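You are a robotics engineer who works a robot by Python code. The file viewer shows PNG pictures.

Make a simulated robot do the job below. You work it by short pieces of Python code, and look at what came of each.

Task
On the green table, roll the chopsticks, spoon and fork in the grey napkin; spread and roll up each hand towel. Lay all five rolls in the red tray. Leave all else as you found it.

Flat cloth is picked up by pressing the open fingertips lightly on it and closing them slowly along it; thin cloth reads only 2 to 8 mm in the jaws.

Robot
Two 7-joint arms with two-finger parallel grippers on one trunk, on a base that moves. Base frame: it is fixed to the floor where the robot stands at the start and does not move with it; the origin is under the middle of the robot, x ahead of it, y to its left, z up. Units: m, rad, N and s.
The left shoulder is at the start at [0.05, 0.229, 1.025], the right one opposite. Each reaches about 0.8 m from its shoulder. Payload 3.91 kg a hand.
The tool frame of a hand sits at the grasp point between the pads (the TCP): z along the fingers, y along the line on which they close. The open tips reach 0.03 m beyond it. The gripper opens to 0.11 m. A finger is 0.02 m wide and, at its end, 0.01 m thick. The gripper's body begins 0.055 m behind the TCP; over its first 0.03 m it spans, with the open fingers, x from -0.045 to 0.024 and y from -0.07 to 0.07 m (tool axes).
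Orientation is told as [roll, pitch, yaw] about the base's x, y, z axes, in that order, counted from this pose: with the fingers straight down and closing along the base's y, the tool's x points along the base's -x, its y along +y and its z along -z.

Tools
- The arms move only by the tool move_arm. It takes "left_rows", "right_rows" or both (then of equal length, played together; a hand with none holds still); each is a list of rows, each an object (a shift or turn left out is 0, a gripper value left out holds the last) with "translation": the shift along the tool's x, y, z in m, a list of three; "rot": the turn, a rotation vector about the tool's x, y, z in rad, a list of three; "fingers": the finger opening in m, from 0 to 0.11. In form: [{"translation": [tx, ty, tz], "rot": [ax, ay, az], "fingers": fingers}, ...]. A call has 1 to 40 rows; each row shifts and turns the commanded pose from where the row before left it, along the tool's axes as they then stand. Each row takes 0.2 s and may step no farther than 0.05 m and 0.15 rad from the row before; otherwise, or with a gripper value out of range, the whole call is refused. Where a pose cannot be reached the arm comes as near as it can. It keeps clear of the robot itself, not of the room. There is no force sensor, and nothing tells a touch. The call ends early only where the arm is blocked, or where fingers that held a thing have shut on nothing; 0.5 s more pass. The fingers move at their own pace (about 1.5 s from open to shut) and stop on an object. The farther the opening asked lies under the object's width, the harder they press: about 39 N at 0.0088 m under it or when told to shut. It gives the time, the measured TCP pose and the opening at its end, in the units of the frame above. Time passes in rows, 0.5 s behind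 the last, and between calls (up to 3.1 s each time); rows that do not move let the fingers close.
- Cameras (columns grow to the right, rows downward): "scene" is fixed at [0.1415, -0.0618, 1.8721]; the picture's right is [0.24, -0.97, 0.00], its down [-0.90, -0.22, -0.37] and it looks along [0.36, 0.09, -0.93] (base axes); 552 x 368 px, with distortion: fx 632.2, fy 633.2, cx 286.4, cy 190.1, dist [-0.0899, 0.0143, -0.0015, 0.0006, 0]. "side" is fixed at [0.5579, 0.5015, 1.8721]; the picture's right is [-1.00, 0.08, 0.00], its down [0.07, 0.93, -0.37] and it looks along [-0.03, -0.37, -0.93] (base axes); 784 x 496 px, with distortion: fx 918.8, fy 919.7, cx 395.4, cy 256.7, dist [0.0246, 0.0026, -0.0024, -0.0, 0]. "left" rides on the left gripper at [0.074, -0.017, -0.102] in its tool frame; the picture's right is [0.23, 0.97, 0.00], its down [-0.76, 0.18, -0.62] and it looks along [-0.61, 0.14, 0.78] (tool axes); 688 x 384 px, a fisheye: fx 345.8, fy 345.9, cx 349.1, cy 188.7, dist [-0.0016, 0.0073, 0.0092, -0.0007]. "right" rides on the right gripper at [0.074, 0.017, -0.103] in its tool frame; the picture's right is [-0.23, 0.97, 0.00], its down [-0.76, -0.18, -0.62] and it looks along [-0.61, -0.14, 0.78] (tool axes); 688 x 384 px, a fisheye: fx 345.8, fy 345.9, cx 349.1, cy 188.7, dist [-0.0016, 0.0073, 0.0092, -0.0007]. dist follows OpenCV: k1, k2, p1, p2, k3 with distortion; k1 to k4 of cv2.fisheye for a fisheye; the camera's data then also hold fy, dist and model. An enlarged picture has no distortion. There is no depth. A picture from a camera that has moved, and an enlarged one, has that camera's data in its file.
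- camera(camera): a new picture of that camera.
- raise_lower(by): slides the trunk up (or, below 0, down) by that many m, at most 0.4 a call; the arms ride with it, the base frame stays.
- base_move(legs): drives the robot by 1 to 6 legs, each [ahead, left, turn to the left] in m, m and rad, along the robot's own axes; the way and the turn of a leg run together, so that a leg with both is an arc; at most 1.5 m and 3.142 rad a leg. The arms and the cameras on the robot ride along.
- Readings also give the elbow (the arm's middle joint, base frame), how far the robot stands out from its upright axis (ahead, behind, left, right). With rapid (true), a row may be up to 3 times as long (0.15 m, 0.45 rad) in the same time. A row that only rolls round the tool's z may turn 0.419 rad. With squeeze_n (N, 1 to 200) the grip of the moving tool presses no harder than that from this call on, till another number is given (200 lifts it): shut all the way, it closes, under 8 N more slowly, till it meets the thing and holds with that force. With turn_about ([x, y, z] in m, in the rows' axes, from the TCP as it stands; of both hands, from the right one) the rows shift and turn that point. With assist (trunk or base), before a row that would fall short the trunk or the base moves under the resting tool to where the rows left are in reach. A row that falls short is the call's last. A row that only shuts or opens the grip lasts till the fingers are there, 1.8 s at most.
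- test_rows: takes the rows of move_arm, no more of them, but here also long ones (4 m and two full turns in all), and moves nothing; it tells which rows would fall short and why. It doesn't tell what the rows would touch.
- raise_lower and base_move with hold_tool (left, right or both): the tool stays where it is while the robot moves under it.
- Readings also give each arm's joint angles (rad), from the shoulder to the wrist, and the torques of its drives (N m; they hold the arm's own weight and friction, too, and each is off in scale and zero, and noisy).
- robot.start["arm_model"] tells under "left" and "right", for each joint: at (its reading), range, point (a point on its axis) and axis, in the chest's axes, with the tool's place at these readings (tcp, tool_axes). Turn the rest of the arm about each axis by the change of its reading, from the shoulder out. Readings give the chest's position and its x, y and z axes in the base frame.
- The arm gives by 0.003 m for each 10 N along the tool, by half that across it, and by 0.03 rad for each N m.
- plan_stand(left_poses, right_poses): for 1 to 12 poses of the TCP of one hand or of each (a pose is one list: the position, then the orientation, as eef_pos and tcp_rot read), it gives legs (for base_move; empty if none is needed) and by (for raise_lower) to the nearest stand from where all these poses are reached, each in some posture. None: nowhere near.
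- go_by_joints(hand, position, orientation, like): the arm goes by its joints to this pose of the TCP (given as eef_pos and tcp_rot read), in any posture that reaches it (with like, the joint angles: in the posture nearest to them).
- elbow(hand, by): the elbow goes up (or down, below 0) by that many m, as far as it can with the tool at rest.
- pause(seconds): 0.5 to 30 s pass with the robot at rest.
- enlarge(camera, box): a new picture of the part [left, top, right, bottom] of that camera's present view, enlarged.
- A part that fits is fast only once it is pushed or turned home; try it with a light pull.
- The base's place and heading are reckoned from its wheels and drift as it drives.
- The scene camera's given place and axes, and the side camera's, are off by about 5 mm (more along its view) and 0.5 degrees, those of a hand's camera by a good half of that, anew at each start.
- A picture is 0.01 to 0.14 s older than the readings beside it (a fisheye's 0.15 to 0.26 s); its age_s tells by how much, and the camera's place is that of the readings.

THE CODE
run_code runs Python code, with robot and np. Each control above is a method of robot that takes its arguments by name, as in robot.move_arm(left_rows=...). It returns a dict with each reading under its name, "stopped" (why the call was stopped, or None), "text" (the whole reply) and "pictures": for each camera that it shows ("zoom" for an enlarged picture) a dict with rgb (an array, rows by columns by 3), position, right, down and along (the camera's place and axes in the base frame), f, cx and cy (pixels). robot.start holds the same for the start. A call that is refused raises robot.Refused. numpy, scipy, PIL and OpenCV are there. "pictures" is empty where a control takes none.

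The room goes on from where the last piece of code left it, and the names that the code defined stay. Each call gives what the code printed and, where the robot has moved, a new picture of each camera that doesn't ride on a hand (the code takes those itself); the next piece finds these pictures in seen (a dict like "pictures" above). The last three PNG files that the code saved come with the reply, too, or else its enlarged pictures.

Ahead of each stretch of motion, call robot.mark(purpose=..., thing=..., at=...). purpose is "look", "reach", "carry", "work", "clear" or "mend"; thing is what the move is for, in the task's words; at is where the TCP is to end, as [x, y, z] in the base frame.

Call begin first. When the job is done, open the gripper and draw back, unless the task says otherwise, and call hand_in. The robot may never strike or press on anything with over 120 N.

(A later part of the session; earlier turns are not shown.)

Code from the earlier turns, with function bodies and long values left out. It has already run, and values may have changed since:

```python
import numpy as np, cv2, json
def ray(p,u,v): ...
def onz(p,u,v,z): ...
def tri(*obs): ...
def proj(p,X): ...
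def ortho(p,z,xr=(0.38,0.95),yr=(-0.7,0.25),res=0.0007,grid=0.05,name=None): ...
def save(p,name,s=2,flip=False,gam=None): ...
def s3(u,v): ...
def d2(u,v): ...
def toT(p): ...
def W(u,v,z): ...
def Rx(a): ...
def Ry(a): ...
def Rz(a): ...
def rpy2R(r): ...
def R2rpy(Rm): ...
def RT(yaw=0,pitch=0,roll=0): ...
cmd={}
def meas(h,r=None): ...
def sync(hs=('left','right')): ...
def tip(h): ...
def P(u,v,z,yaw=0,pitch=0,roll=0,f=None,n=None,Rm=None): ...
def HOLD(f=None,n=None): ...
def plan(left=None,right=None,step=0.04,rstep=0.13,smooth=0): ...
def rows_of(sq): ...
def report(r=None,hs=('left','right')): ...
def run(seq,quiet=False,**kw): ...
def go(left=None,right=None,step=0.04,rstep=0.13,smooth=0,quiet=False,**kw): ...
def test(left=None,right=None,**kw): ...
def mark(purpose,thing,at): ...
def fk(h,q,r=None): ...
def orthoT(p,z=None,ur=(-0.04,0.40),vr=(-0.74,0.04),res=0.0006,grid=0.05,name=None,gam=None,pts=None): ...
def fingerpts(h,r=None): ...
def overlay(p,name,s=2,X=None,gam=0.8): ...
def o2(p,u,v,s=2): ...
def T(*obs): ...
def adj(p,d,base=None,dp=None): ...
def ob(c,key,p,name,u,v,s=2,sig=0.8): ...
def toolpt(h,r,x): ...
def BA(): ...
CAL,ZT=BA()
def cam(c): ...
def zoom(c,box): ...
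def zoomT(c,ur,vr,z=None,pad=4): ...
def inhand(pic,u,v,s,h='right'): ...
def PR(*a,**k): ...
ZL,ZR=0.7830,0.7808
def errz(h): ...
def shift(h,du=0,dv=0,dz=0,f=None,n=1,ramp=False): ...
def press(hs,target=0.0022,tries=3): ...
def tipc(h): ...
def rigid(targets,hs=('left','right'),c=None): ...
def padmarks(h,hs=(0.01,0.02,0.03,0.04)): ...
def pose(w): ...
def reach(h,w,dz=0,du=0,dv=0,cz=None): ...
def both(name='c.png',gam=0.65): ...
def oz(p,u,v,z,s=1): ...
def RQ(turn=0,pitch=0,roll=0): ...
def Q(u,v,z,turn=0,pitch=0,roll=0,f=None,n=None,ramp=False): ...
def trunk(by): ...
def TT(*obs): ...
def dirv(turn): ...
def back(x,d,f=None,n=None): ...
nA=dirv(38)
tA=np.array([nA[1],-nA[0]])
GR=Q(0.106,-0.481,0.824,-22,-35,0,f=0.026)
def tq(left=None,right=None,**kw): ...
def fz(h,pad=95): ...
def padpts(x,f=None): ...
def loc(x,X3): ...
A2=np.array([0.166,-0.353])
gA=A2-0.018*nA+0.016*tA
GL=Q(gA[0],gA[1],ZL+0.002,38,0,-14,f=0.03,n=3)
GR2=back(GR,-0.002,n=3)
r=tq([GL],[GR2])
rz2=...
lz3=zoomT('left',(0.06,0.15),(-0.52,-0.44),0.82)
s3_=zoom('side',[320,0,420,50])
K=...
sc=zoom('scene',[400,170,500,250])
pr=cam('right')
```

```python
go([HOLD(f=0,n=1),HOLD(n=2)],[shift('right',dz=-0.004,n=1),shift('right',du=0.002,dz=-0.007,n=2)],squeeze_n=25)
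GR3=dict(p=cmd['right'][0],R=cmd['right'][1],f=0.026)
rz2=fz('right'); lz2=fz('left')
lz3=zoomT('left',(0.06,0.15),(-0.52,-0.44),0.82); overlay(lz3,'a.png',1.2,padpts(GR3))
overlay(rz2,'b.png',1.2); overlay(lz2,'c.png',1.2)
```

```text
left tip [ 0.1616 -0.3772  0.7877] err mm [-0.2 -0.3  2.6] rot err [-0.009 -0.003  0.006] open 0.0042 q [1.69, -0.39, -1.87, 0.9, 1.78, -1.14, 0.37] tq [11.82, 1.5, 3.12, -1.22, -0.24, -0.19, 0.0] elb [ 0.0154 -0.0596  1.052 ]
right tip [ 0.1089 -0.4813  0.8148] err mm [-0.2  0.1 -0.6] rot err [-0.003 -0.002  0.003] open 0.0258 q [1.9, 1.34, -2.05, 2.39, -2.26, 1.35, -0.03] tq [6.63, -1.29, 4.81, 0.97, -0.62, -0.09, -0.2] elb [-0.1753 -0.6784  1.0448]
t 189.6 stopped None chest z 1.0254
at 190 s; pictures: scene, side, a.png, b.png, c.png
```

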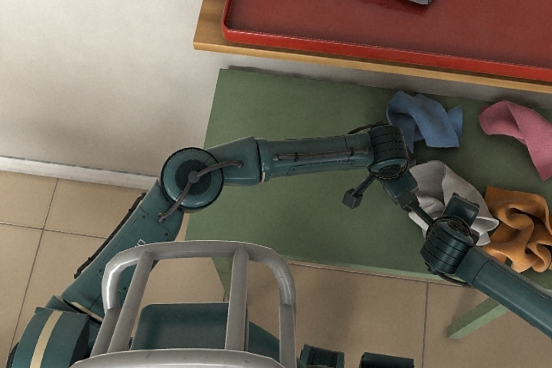

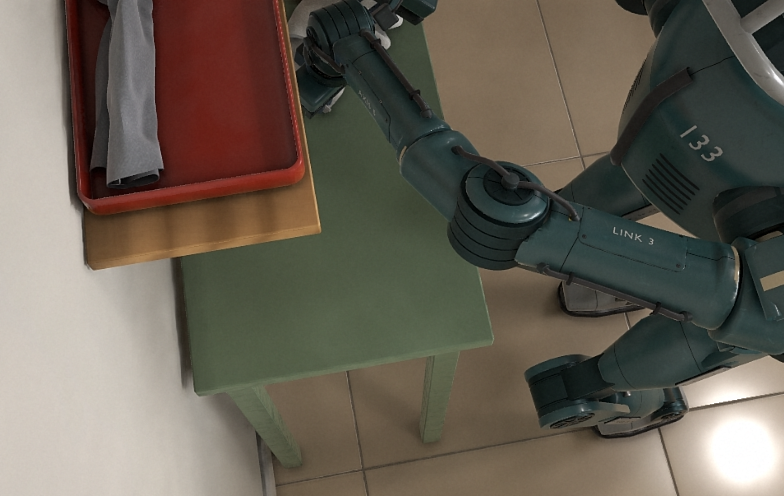

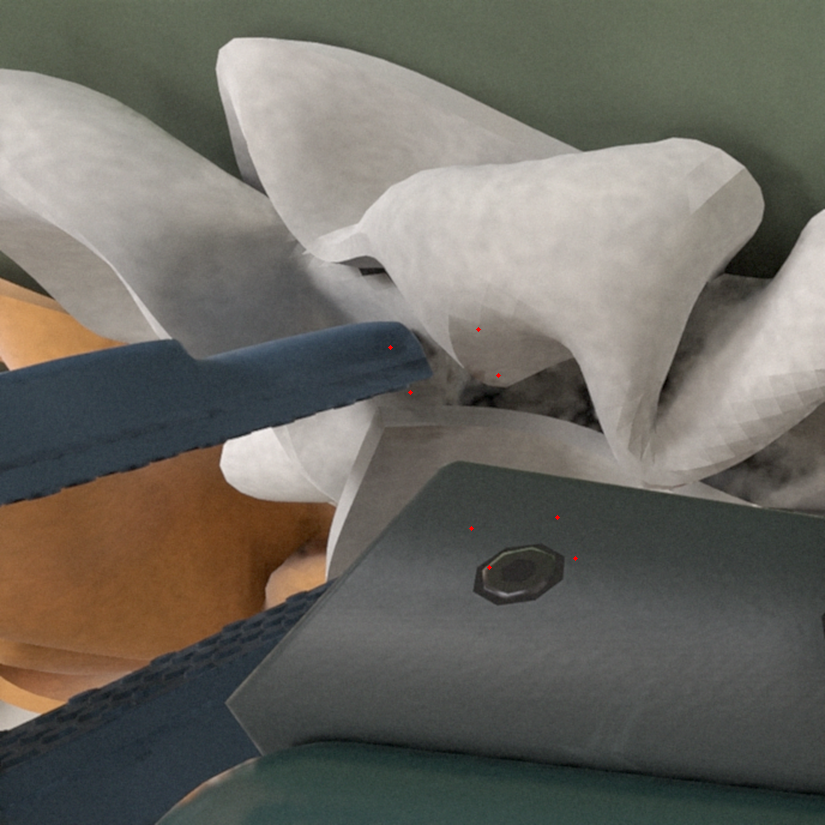

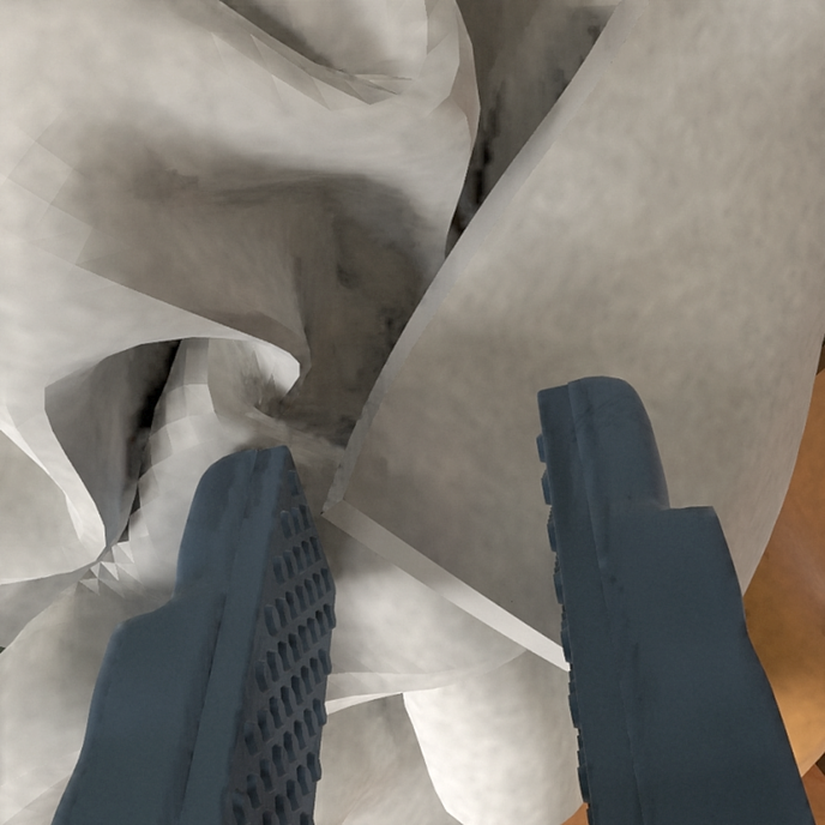

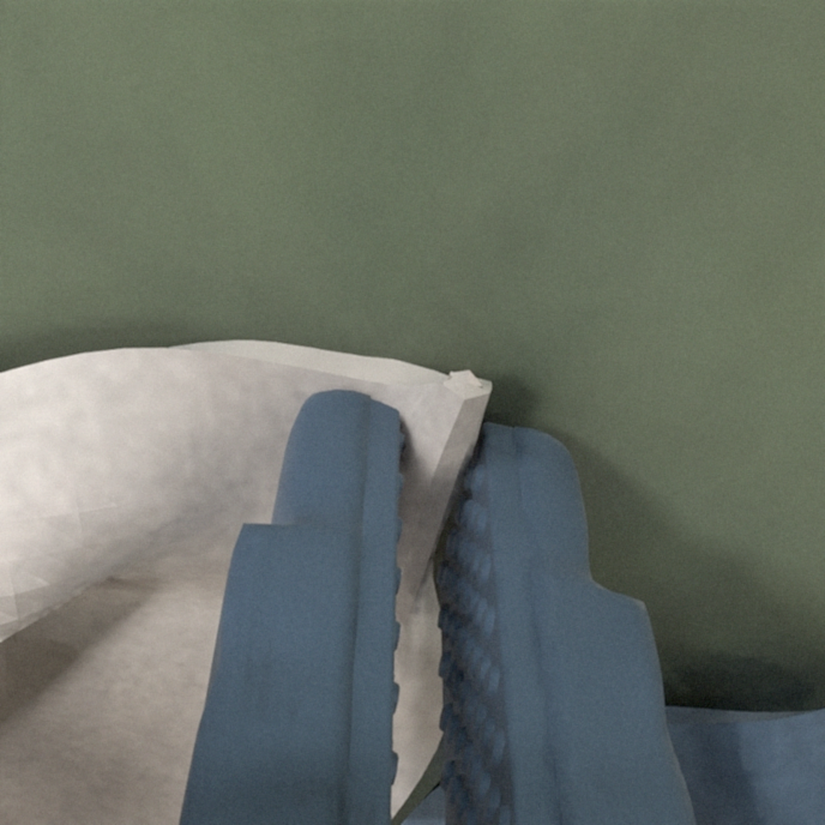

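```python
def along(h,d,f=None,n=1,ramp=False,dy=0,dx=0):
    Rm=cmd[h][1]; return dict(p=cmd[h][0]+d*Rm[:,2]+dy*Rm[:,1]+dx*Rm[:,0],R=Rm,f=f,n=n,ramp=ramp)
go(None,[along('right',0.008,f=0.015,n=2,ramp=True,dy=0.002)])
GR3=dict(p=cmd['right'][0],R=cmd['right'][1],f=0.015)
rz2=fz('right')
lz3=zoomT('left',(0.06,0.15),(-0.52,-0.44),0.82); overlay(lz3,'a.png',1.2,padpts(GR3))
overlay(rz2,'b.png',1.2)
```

```text
right tip [ 0.1144 -0.4834  0.8094] err mm [-0.5  0.4 -0.6] rot err [-0.003 -0.002  0.003] open 0.0148 q [1.88, 1.33, -2.05, 2.37, -2.28, 1.33, -0.03] tq [7.21, -1.31, 5.42, 1.02, -0.58, -0.07, -0.24] elb [-0.1723 -0.6788  1.0438]
t 190.5 stopped None chest z 1.0254
at 191 s; pictures: scene, side, a.png, b.png
```

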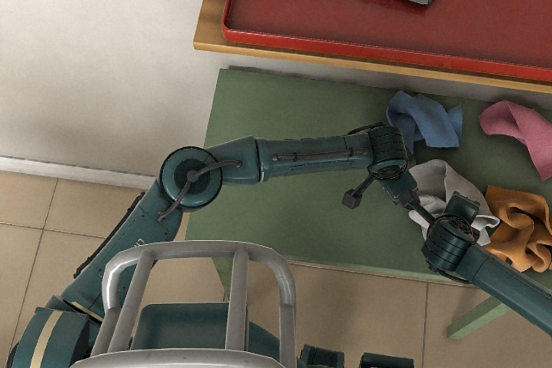

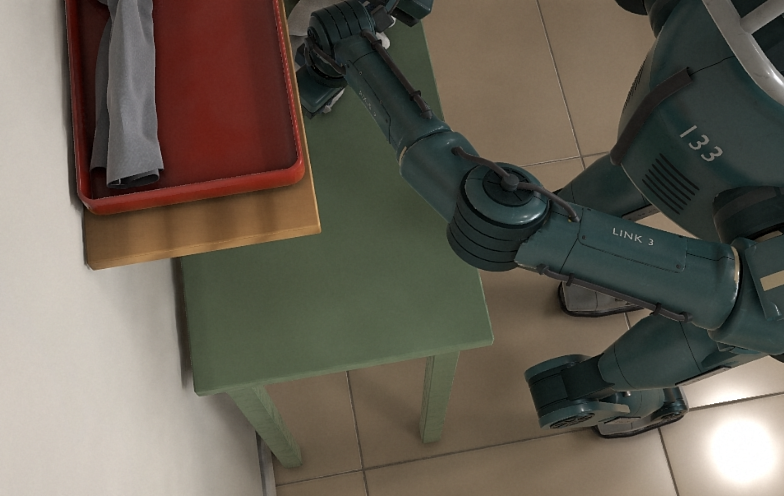

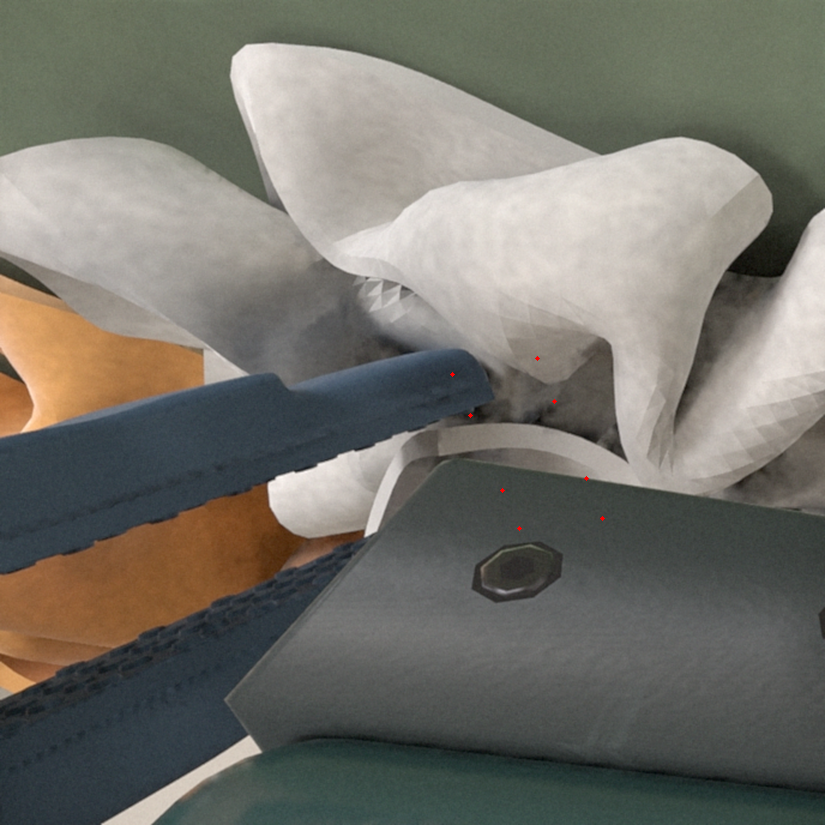

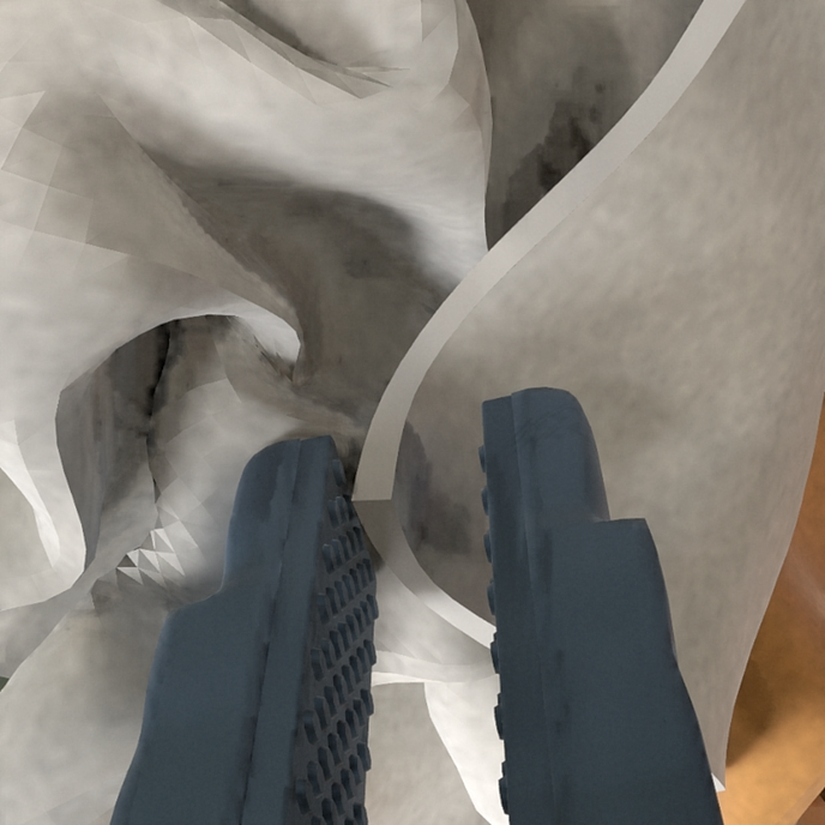

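```python
go(None,[along('right',0.004,dy=-0.003,n=1),along('right',0.005,dy=-0.004,f=0.0,n=1),HOLD(n=2)],squeeze_n=25)
rz2=fz('right')
lz3=zoomT('left',(0.06,0.15),(-0.52,-0.44),0.82); overlay(lz3,'a.png',1.2)
overlay(rz2,'b.png',1.2)
```

```text
right tip [ 0.1145 -0.4831  0.8032] err mm [-0.2  0.6 -0.4] rot err [-0.004 -0.006  0.003] open 0.004 q [1.86, 1.32, -2.06, 2.37, -2.3, 1.32, -0.01] tq [6.52, -1.3, 4.83, 1.45, -0.49, 0.09, -0.23] elb [-0.1712 -0.6779  1.0429]
t 191.4 stopped None chest z 1.0254
at 191 s; pictures: scene, side, a.png, b.png
```

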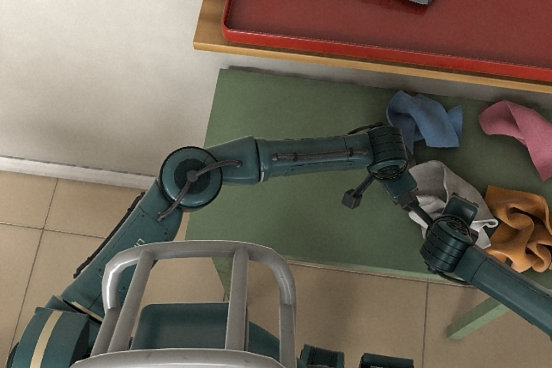

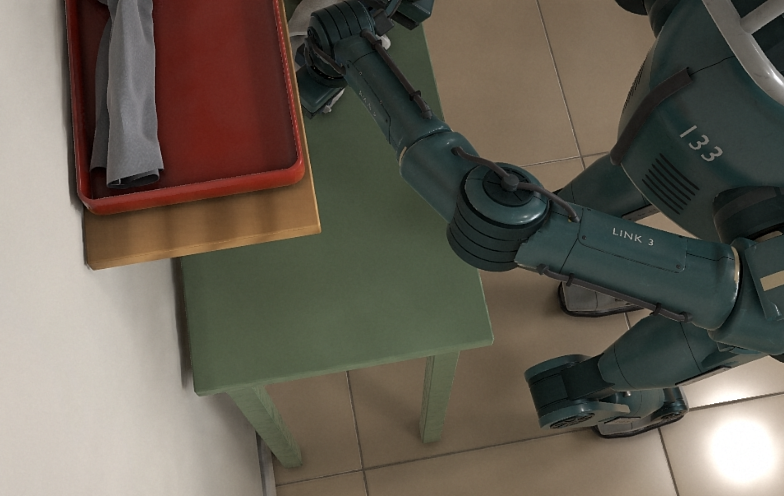

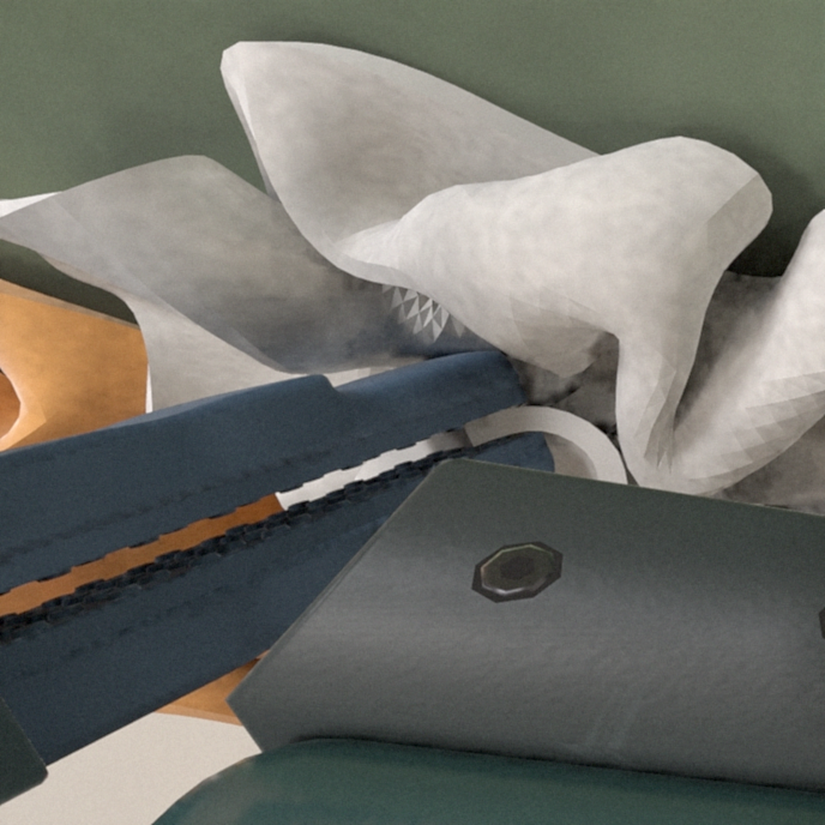

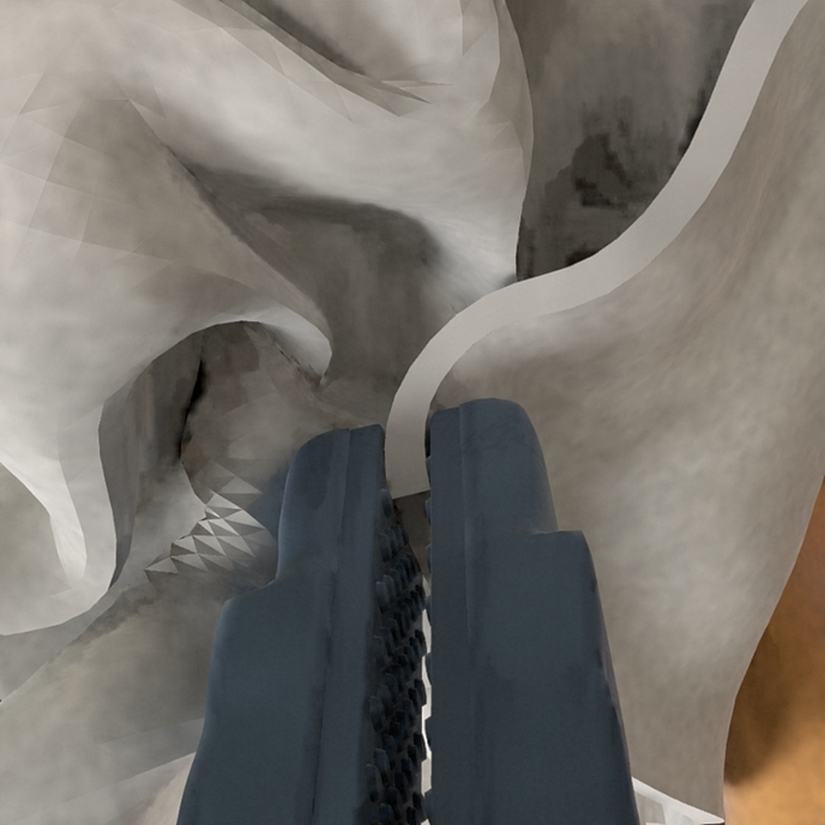

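```python
mark('work','white hand towel',W(0.06,-0.275,1.09))
L=[shift('left',dz=0.008,n=1),Q(0.145,-0.35,0.825,32,-4,-16,n=2),Q(0.10,-0.28,0.90,18,-8,-18,n=3),Q(0.07,-0.17,1.0,6,-10,-18,n=4),Q(0.06,-0.085,1.06,0,-12,-18,n=3)]
Rr=[along('right',-0.012,n=1),Q(0.115,-0.485,0.85,-18,-28,6,n=2),Q(0.10,-0.445,0.91,-10,-20,20,n=3),Q(0.07,-0.35,1.0,-3,-12,32,n=4),Q(0.06,-0.275,1.06,0,-12,35,n=3)]
r=tq(L,Rr)
if 'every row' in r['text']:
    go(L,Rr,smooth=1)
    pl,pr=both()
```

```text
13 every row is in reach
left tip [ 0.0587 -0.0844  1.0592] err mm [-1.4  0.7 -0.9] rot err [-0.006 -0.004  0.006] open 0.004 q [2.2, 0.7, -1.47, 1.95, 2.09, -1.48, -0.25] tq [9.99, -1.17, 5.49, -3.79, -0.07, 0.21, -0.12] elb [-0.0615  0.2621  1.1731]
right tip [ 0.0594 -0.2745  1.0589] err mm [-0.6  0.5 -1.1] rot err [-0.    -0.002  0.002] open 0.0029 q [2.28, 1.05, -1.66, 2.04, -0.87, 1.24, -0.58] tq [7.6, -2.61, 4.61, -2.4, 0.1, -0.66, -0.28] elb [-0.1303 -0.6404  1.1369]
t 194.5 stopped None chest z 1.0259
at 195 s; pictures: scene, side, c.png
```

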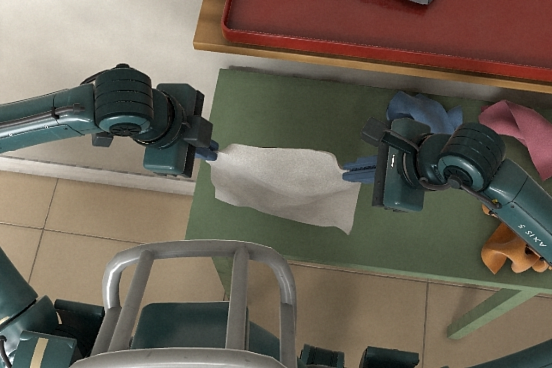

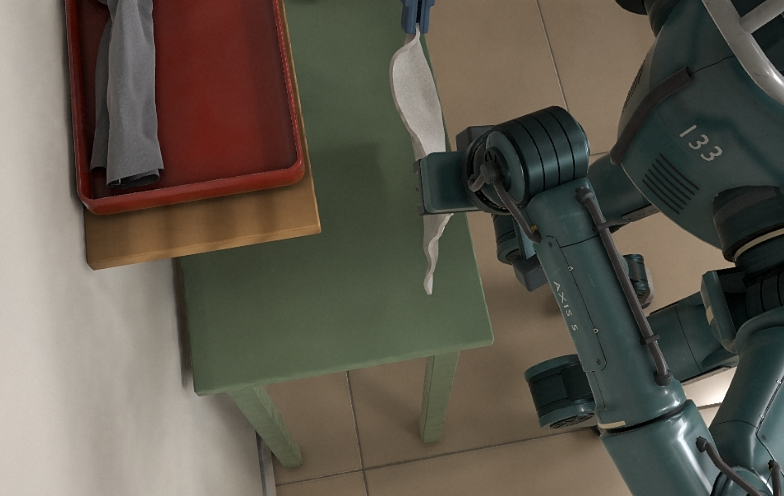

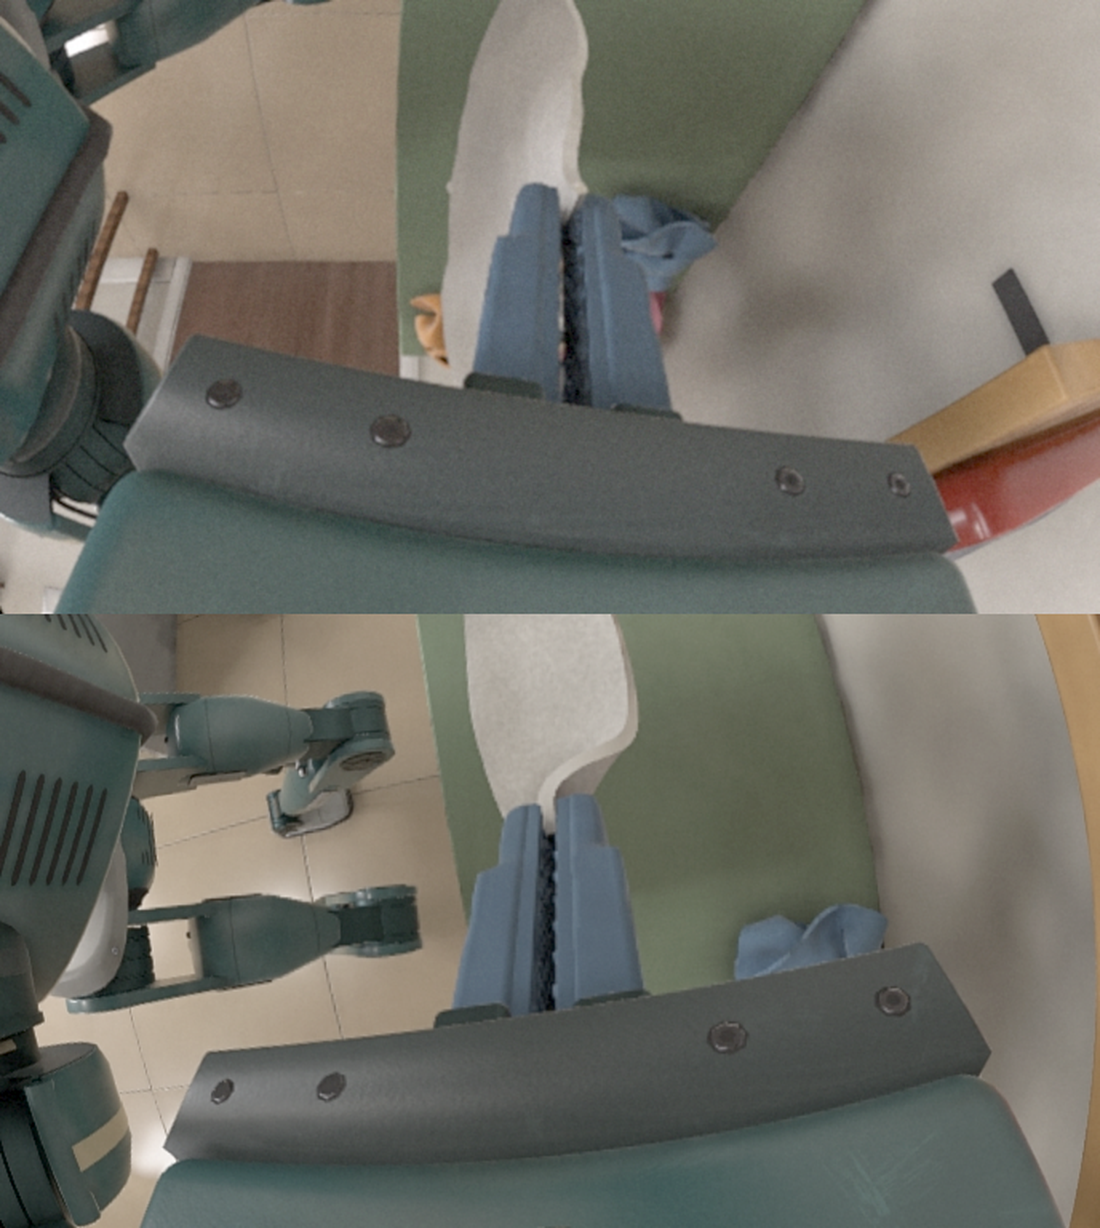

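```python
s1=zoom('scene',[190,130,380,250]); overlay(s1,'a.png',2,gam=0.9)
s2=zoom('side',[330,0,520,310]); overlay(s2,'b.png',1.6,gam=0.9); print(s2['rgb'].shape)
```

```text
(501, 784, 3)
at 198 s; pictures: a.png, b.png
```

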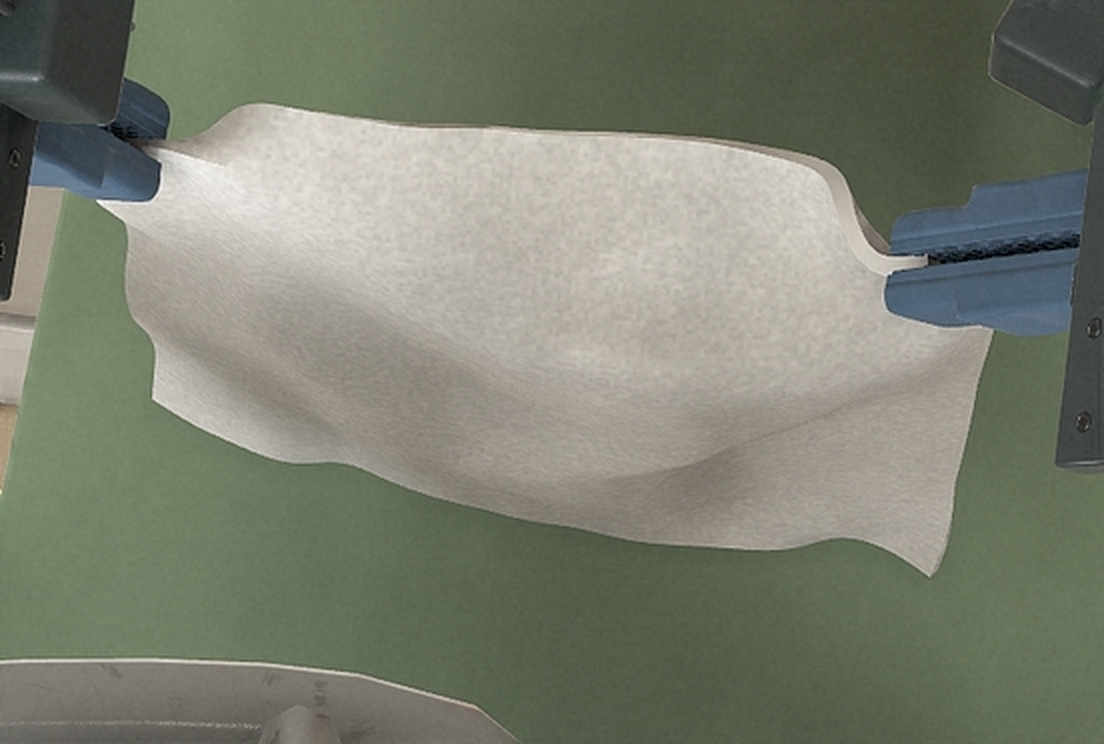

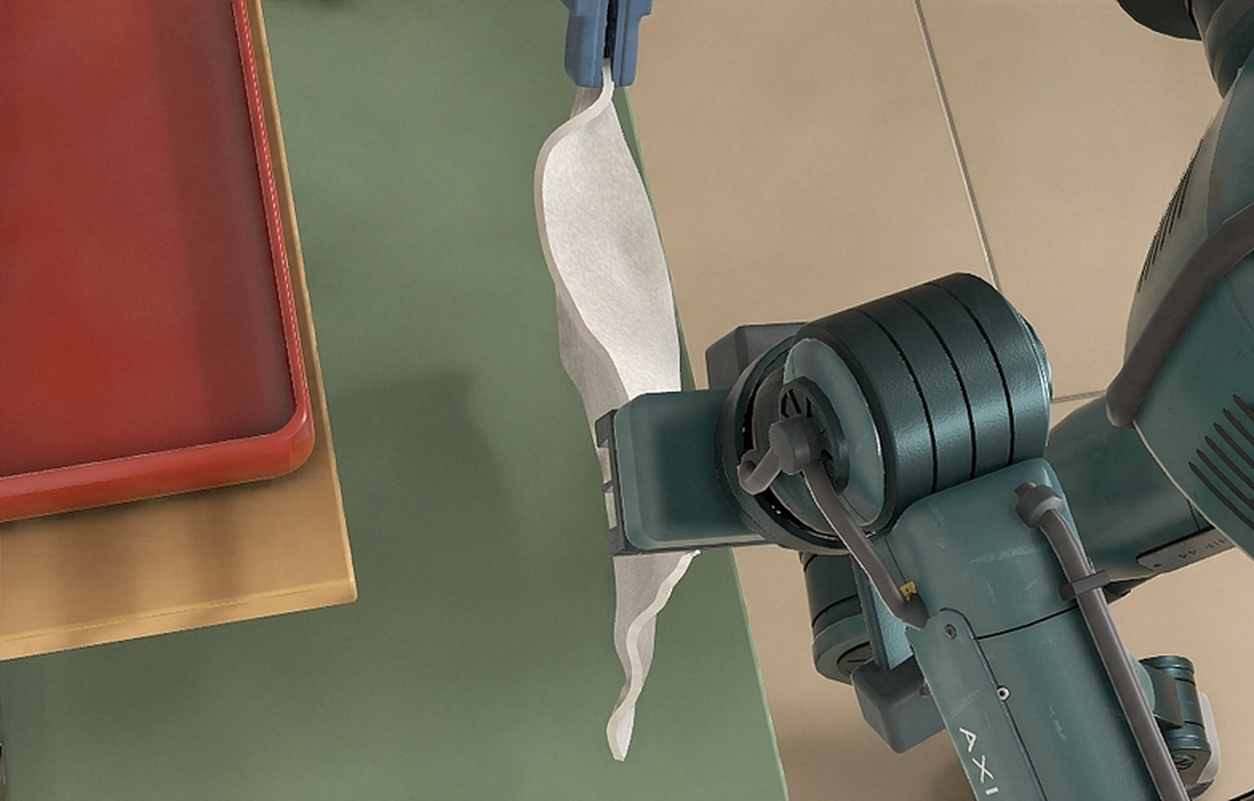

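```python
Dc=TT(o2(s1,153,399),o2(s2,620,760,1.6))
for z in (0.80,0.82,0.84): print(oz(s1,932,577,z,2))
for p in [(165,150),(255,103),(500,128),(700,138),(825,163),(860,240),(890,265),(926,260)]: print(oz(s1,*p,1.05,2))
TT(o2(s1,825,163),o2(s2,545,150,1.6))
```

```text
[ 0.0826 -0.0653  0.8394] [2.7 2.7]
[ 0.0711 -0.3015  0.8   ]
[ 0.0641 -0.3003  0.82  ]
[ 0.0571 -0.2991  0.84  ]
[ 0.0662 -0.091   1.05  ]
[ 0.0817 -0.1105  1.05  ]
[ 0.0834 -0.1706  1.05  ]
[ 0.0875 -0.2192  1.05  ]
[ 0.0851 -0.25    1.05  ]
[ 0.066  -0.2606  1.05  ]
[ 0.0605 -0.2685  1.05  ]
[ 0.063  -0.2769  1.05  ]
[ 0.0858 -0.2505  1.0501] [0.8 0.8]
at 198 s; pictures: none, as the robot has not moved
```

```python
def lay(vl,vr,rl,rr,path):
    L=[Q(u,vl,z,0,pt,rl+(0 if k is None else 0),n=n) for (u,z,pt,n,k) in path]
    Rr=[Q(u,vr,z+0.002,0,pt,rr if k is None else k,n=n) for (u,z,pt,n,k) in path]
    return L,Rr
path=[(0.028,1.035,-12,2,35),(0.03,1.005,-14,2,35),(0.085,0.955,-22,3,34),(0.16,0.89,-27,4,30),(0.225,0.835,-25,3,26),(0.268,0.805,-22,2,24),(0.282,0.795,-20,2,24)]
L,Rr=lay(-0.072,-0.275,-16,30,path)
mark('work','white hand towel',Rr[-1])
r=tq(L,Rr)
if 'every row' in r['text']:
    go(L,Rr,smooth=2)
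    pl,pr=both()
```

```text
18 every row is in reach
left tip [ 0.2808 -0.0719  0.7943] err mm [-1.3  0.3 -0.8] rot err [-0.007 -0.004  0.001] open 0.004 q [1.66, 0.52, -1.81, 1.47, 1.55, -0.95, -0.64] tq [16.19, 1.39, 5.73, -1.13, -0.41, 0.04, 0.0] elb [0.0153 0.2146 1.045 ]
right tip [ 0.2816 -0.2747  0.7962] err mm [-0.3  0.3 -0.8] rot err [-0.001 -0.001  0.005] open 0.0029 q [1.72, 0.65, -1.94, 1.48, -1.32, 0.78, -0.92] tq [15.01, 1.67, 5.68, -0.97, -0.36, -0.36, -0.18] elb [-0.0066 -0.555   1.0581]
t 202.2 stopped None chest z 1.0258
at 202 s; pictures: scene, side, c.png
```

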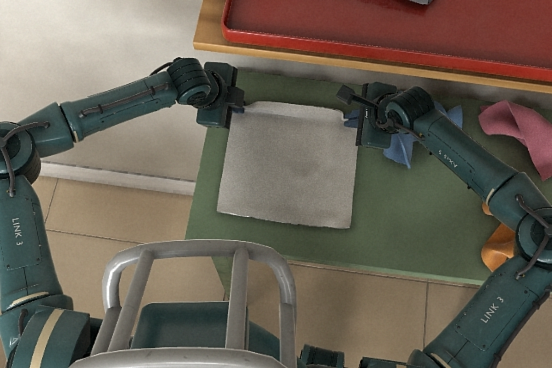

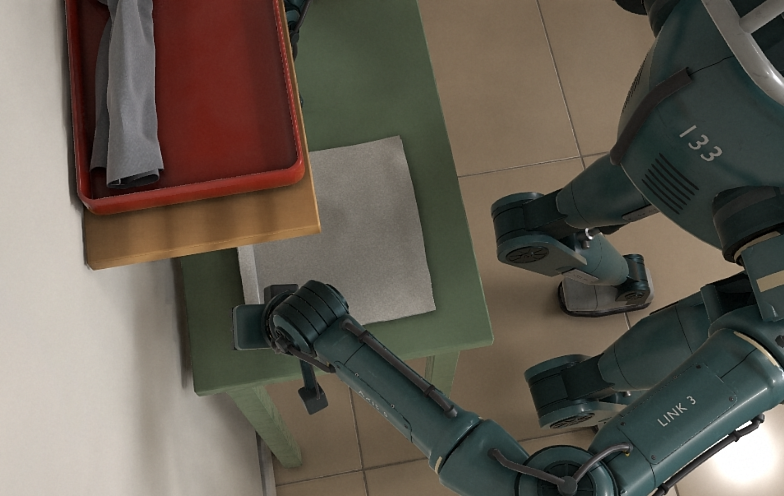

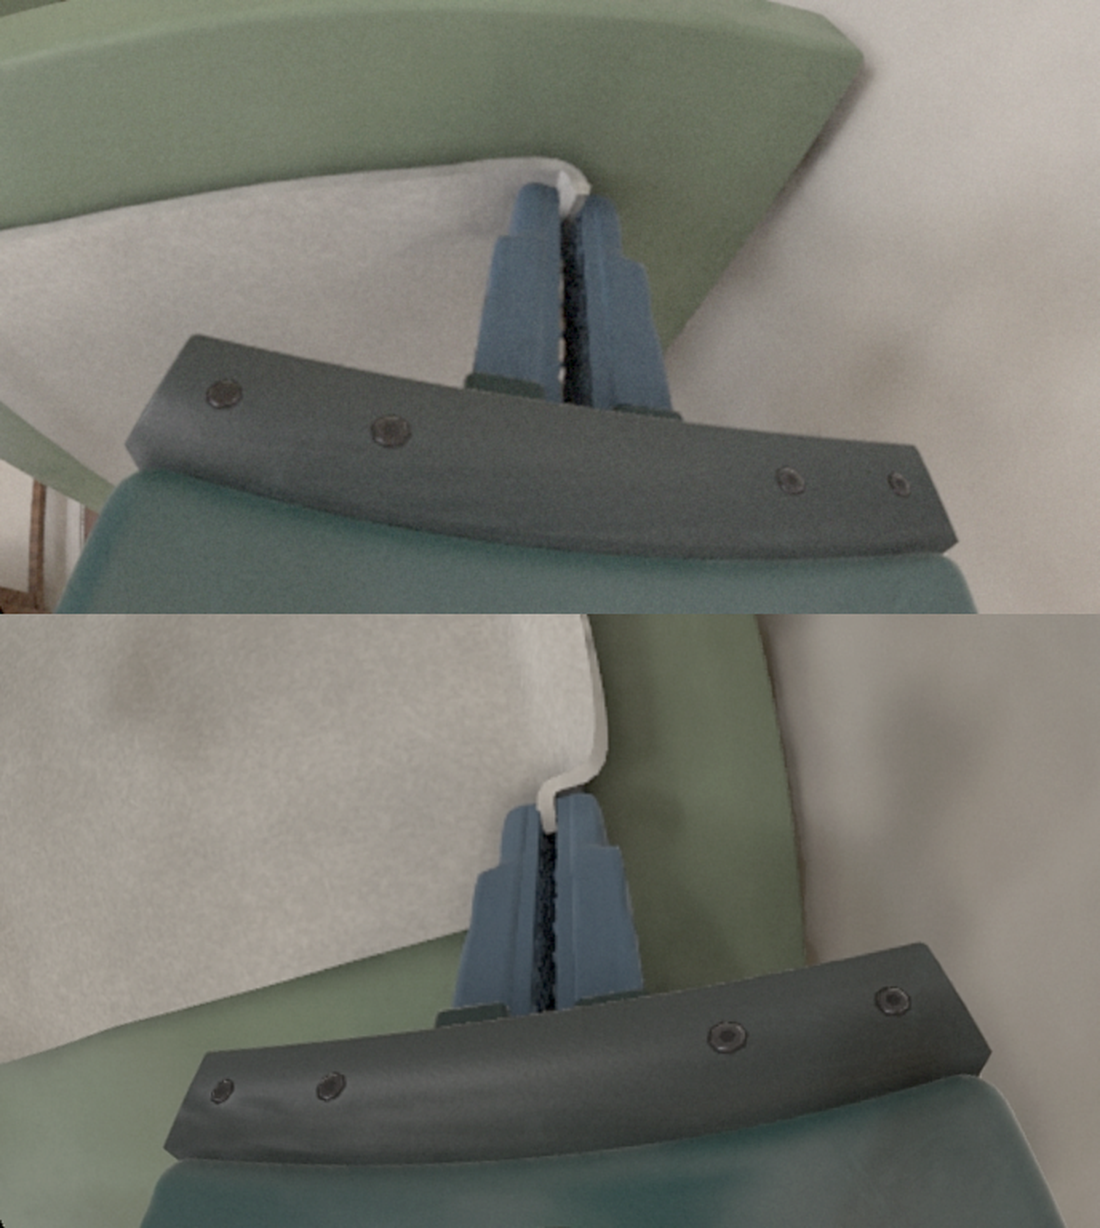

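```python
s1=zoom('scene',[200,80,380,240]); orthoT(s1,ZT+0.004,(0.02,0.36),(-0.36,0.0),0.0004,0.02,name='a.png',gam=0.9)
rz2=fz('right',130); lz2=fz('left',130); overlay(rz2,'b.png',1.2); overlay(lz2,'c.png',1.2)
```

```text
at 202 s; pictures: a.png, b.png, c.png
```

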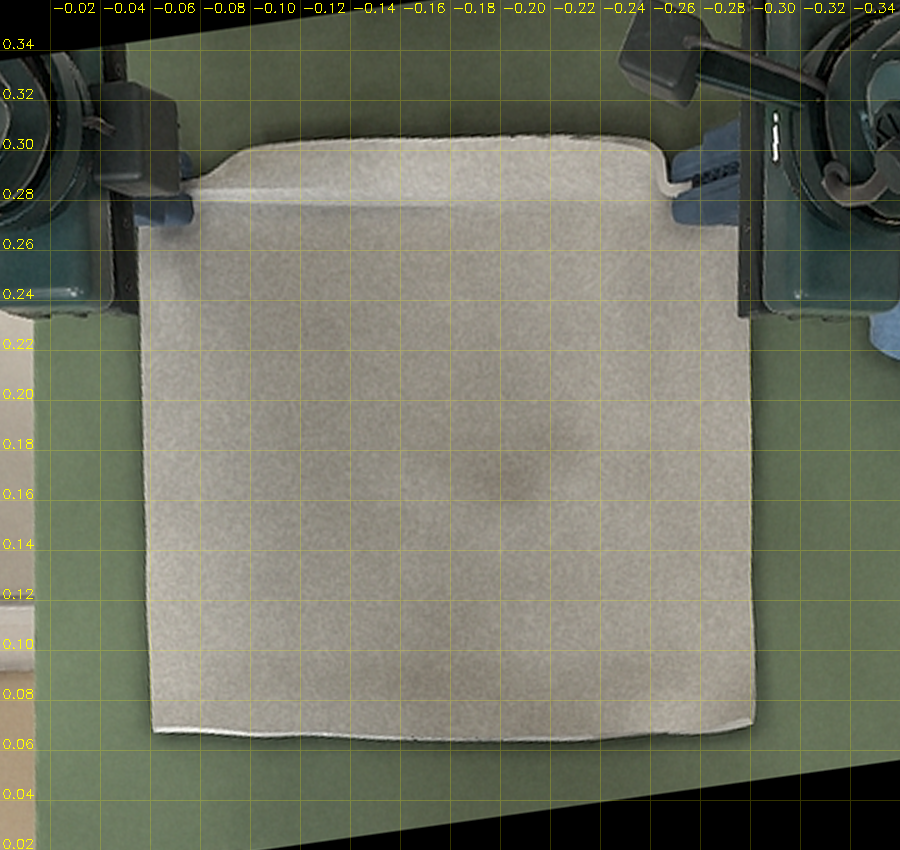

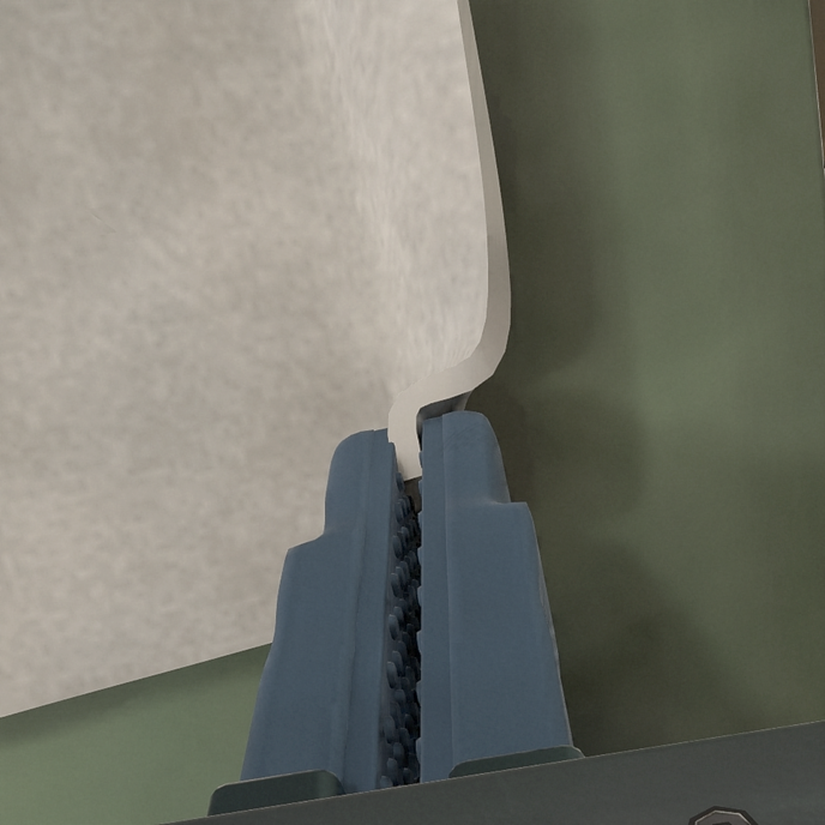

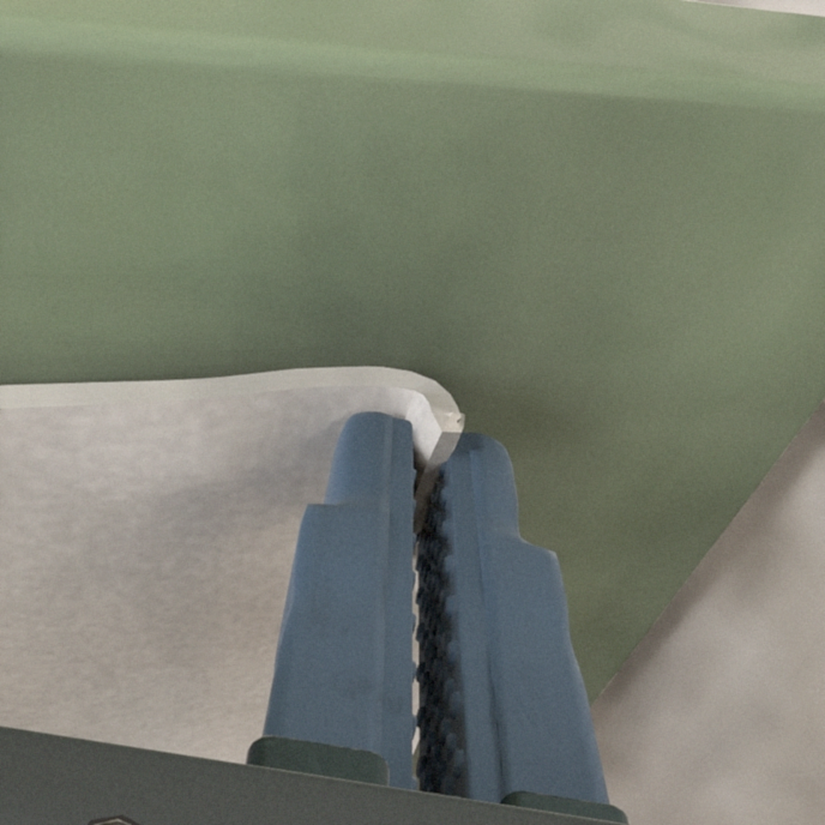

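```python
mark('reach','white hand towel',W(0.29,-0.252,0.845))
L=[Q(0.288,-0.070,0.797,0,-14,-15,f=0.014,n=1),Q(0.293,-0.069,0.803,0,-9,-13,f=0.02,n=1),Q(0.292,-0.075,0.82,0,-5,-10,f=0.032,n=1),Q(0.288,-0.108,0.822,0,-2,-5,n=2)]
Rr=[Q(0.29,-0.281,0.798,0,-14,23,f=0.014,n=1),Q(0.295,-0.287,0.805,0,-9,20,f=0.02,n=1),Q(0.294,-0.282,0.823,0,-5,14,f=0.032,n=1),Q(0.288,-0.252,0.822,0,-2,5,n=2)]
r=tq(L+[Q(0.295,-0.108,0.785,0,0,-5)],Rr+[Q(0.295,-0.252,0.785,0,0,5)])
if 'every row' in r['text']:
    go(L,Rr)
    s1=zoom('scene',[200,80,380,240]); orthoT(s1,ZT+0.004,(0.02,0.36),(-0.36,0.0),0.0004,0.02,name='a.png',gam=0.9)
    rz2=fz('right',150); lz2=fz('left',150); overlay(rz2,'b.png',1.2); overlay(lz2,'c.png',1.2)
```

```text
6 every row is in reach
left tip [ 0.2872 -0.1072  0.8204] err mm [-0.9  0.9 -1.6] rot err [-0.002 -0.002  0.008] open 0.0325 q [1.69, 0.14, -1.79, 0.91, 1.83, -1.4, -0.83] tq [17.7, 0.67, 5.16, -1.14, -0.07, 0.11, 0.0] elb [0.0456 0.1011 1.0601]
right tip [ 0.2876 -0.2522  0.8209] err mm [-0.4 -0.  -1.1] rot err [-0.007 -0.001  0.004] open 0.0319 q [1.78, 0.26, -1.96, 1.0, -1.17, 1.32, -0.9] tq [16.7, 1.76, 4.69, -1.33, -0.03, -0.24, -0.26] elb [ 0.0373 -0.4416  1.083 ]
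t 203.7 stopped None chest z 1.0267
at 204 s; pictures: scene, side, a.png, b.png, c.png
```

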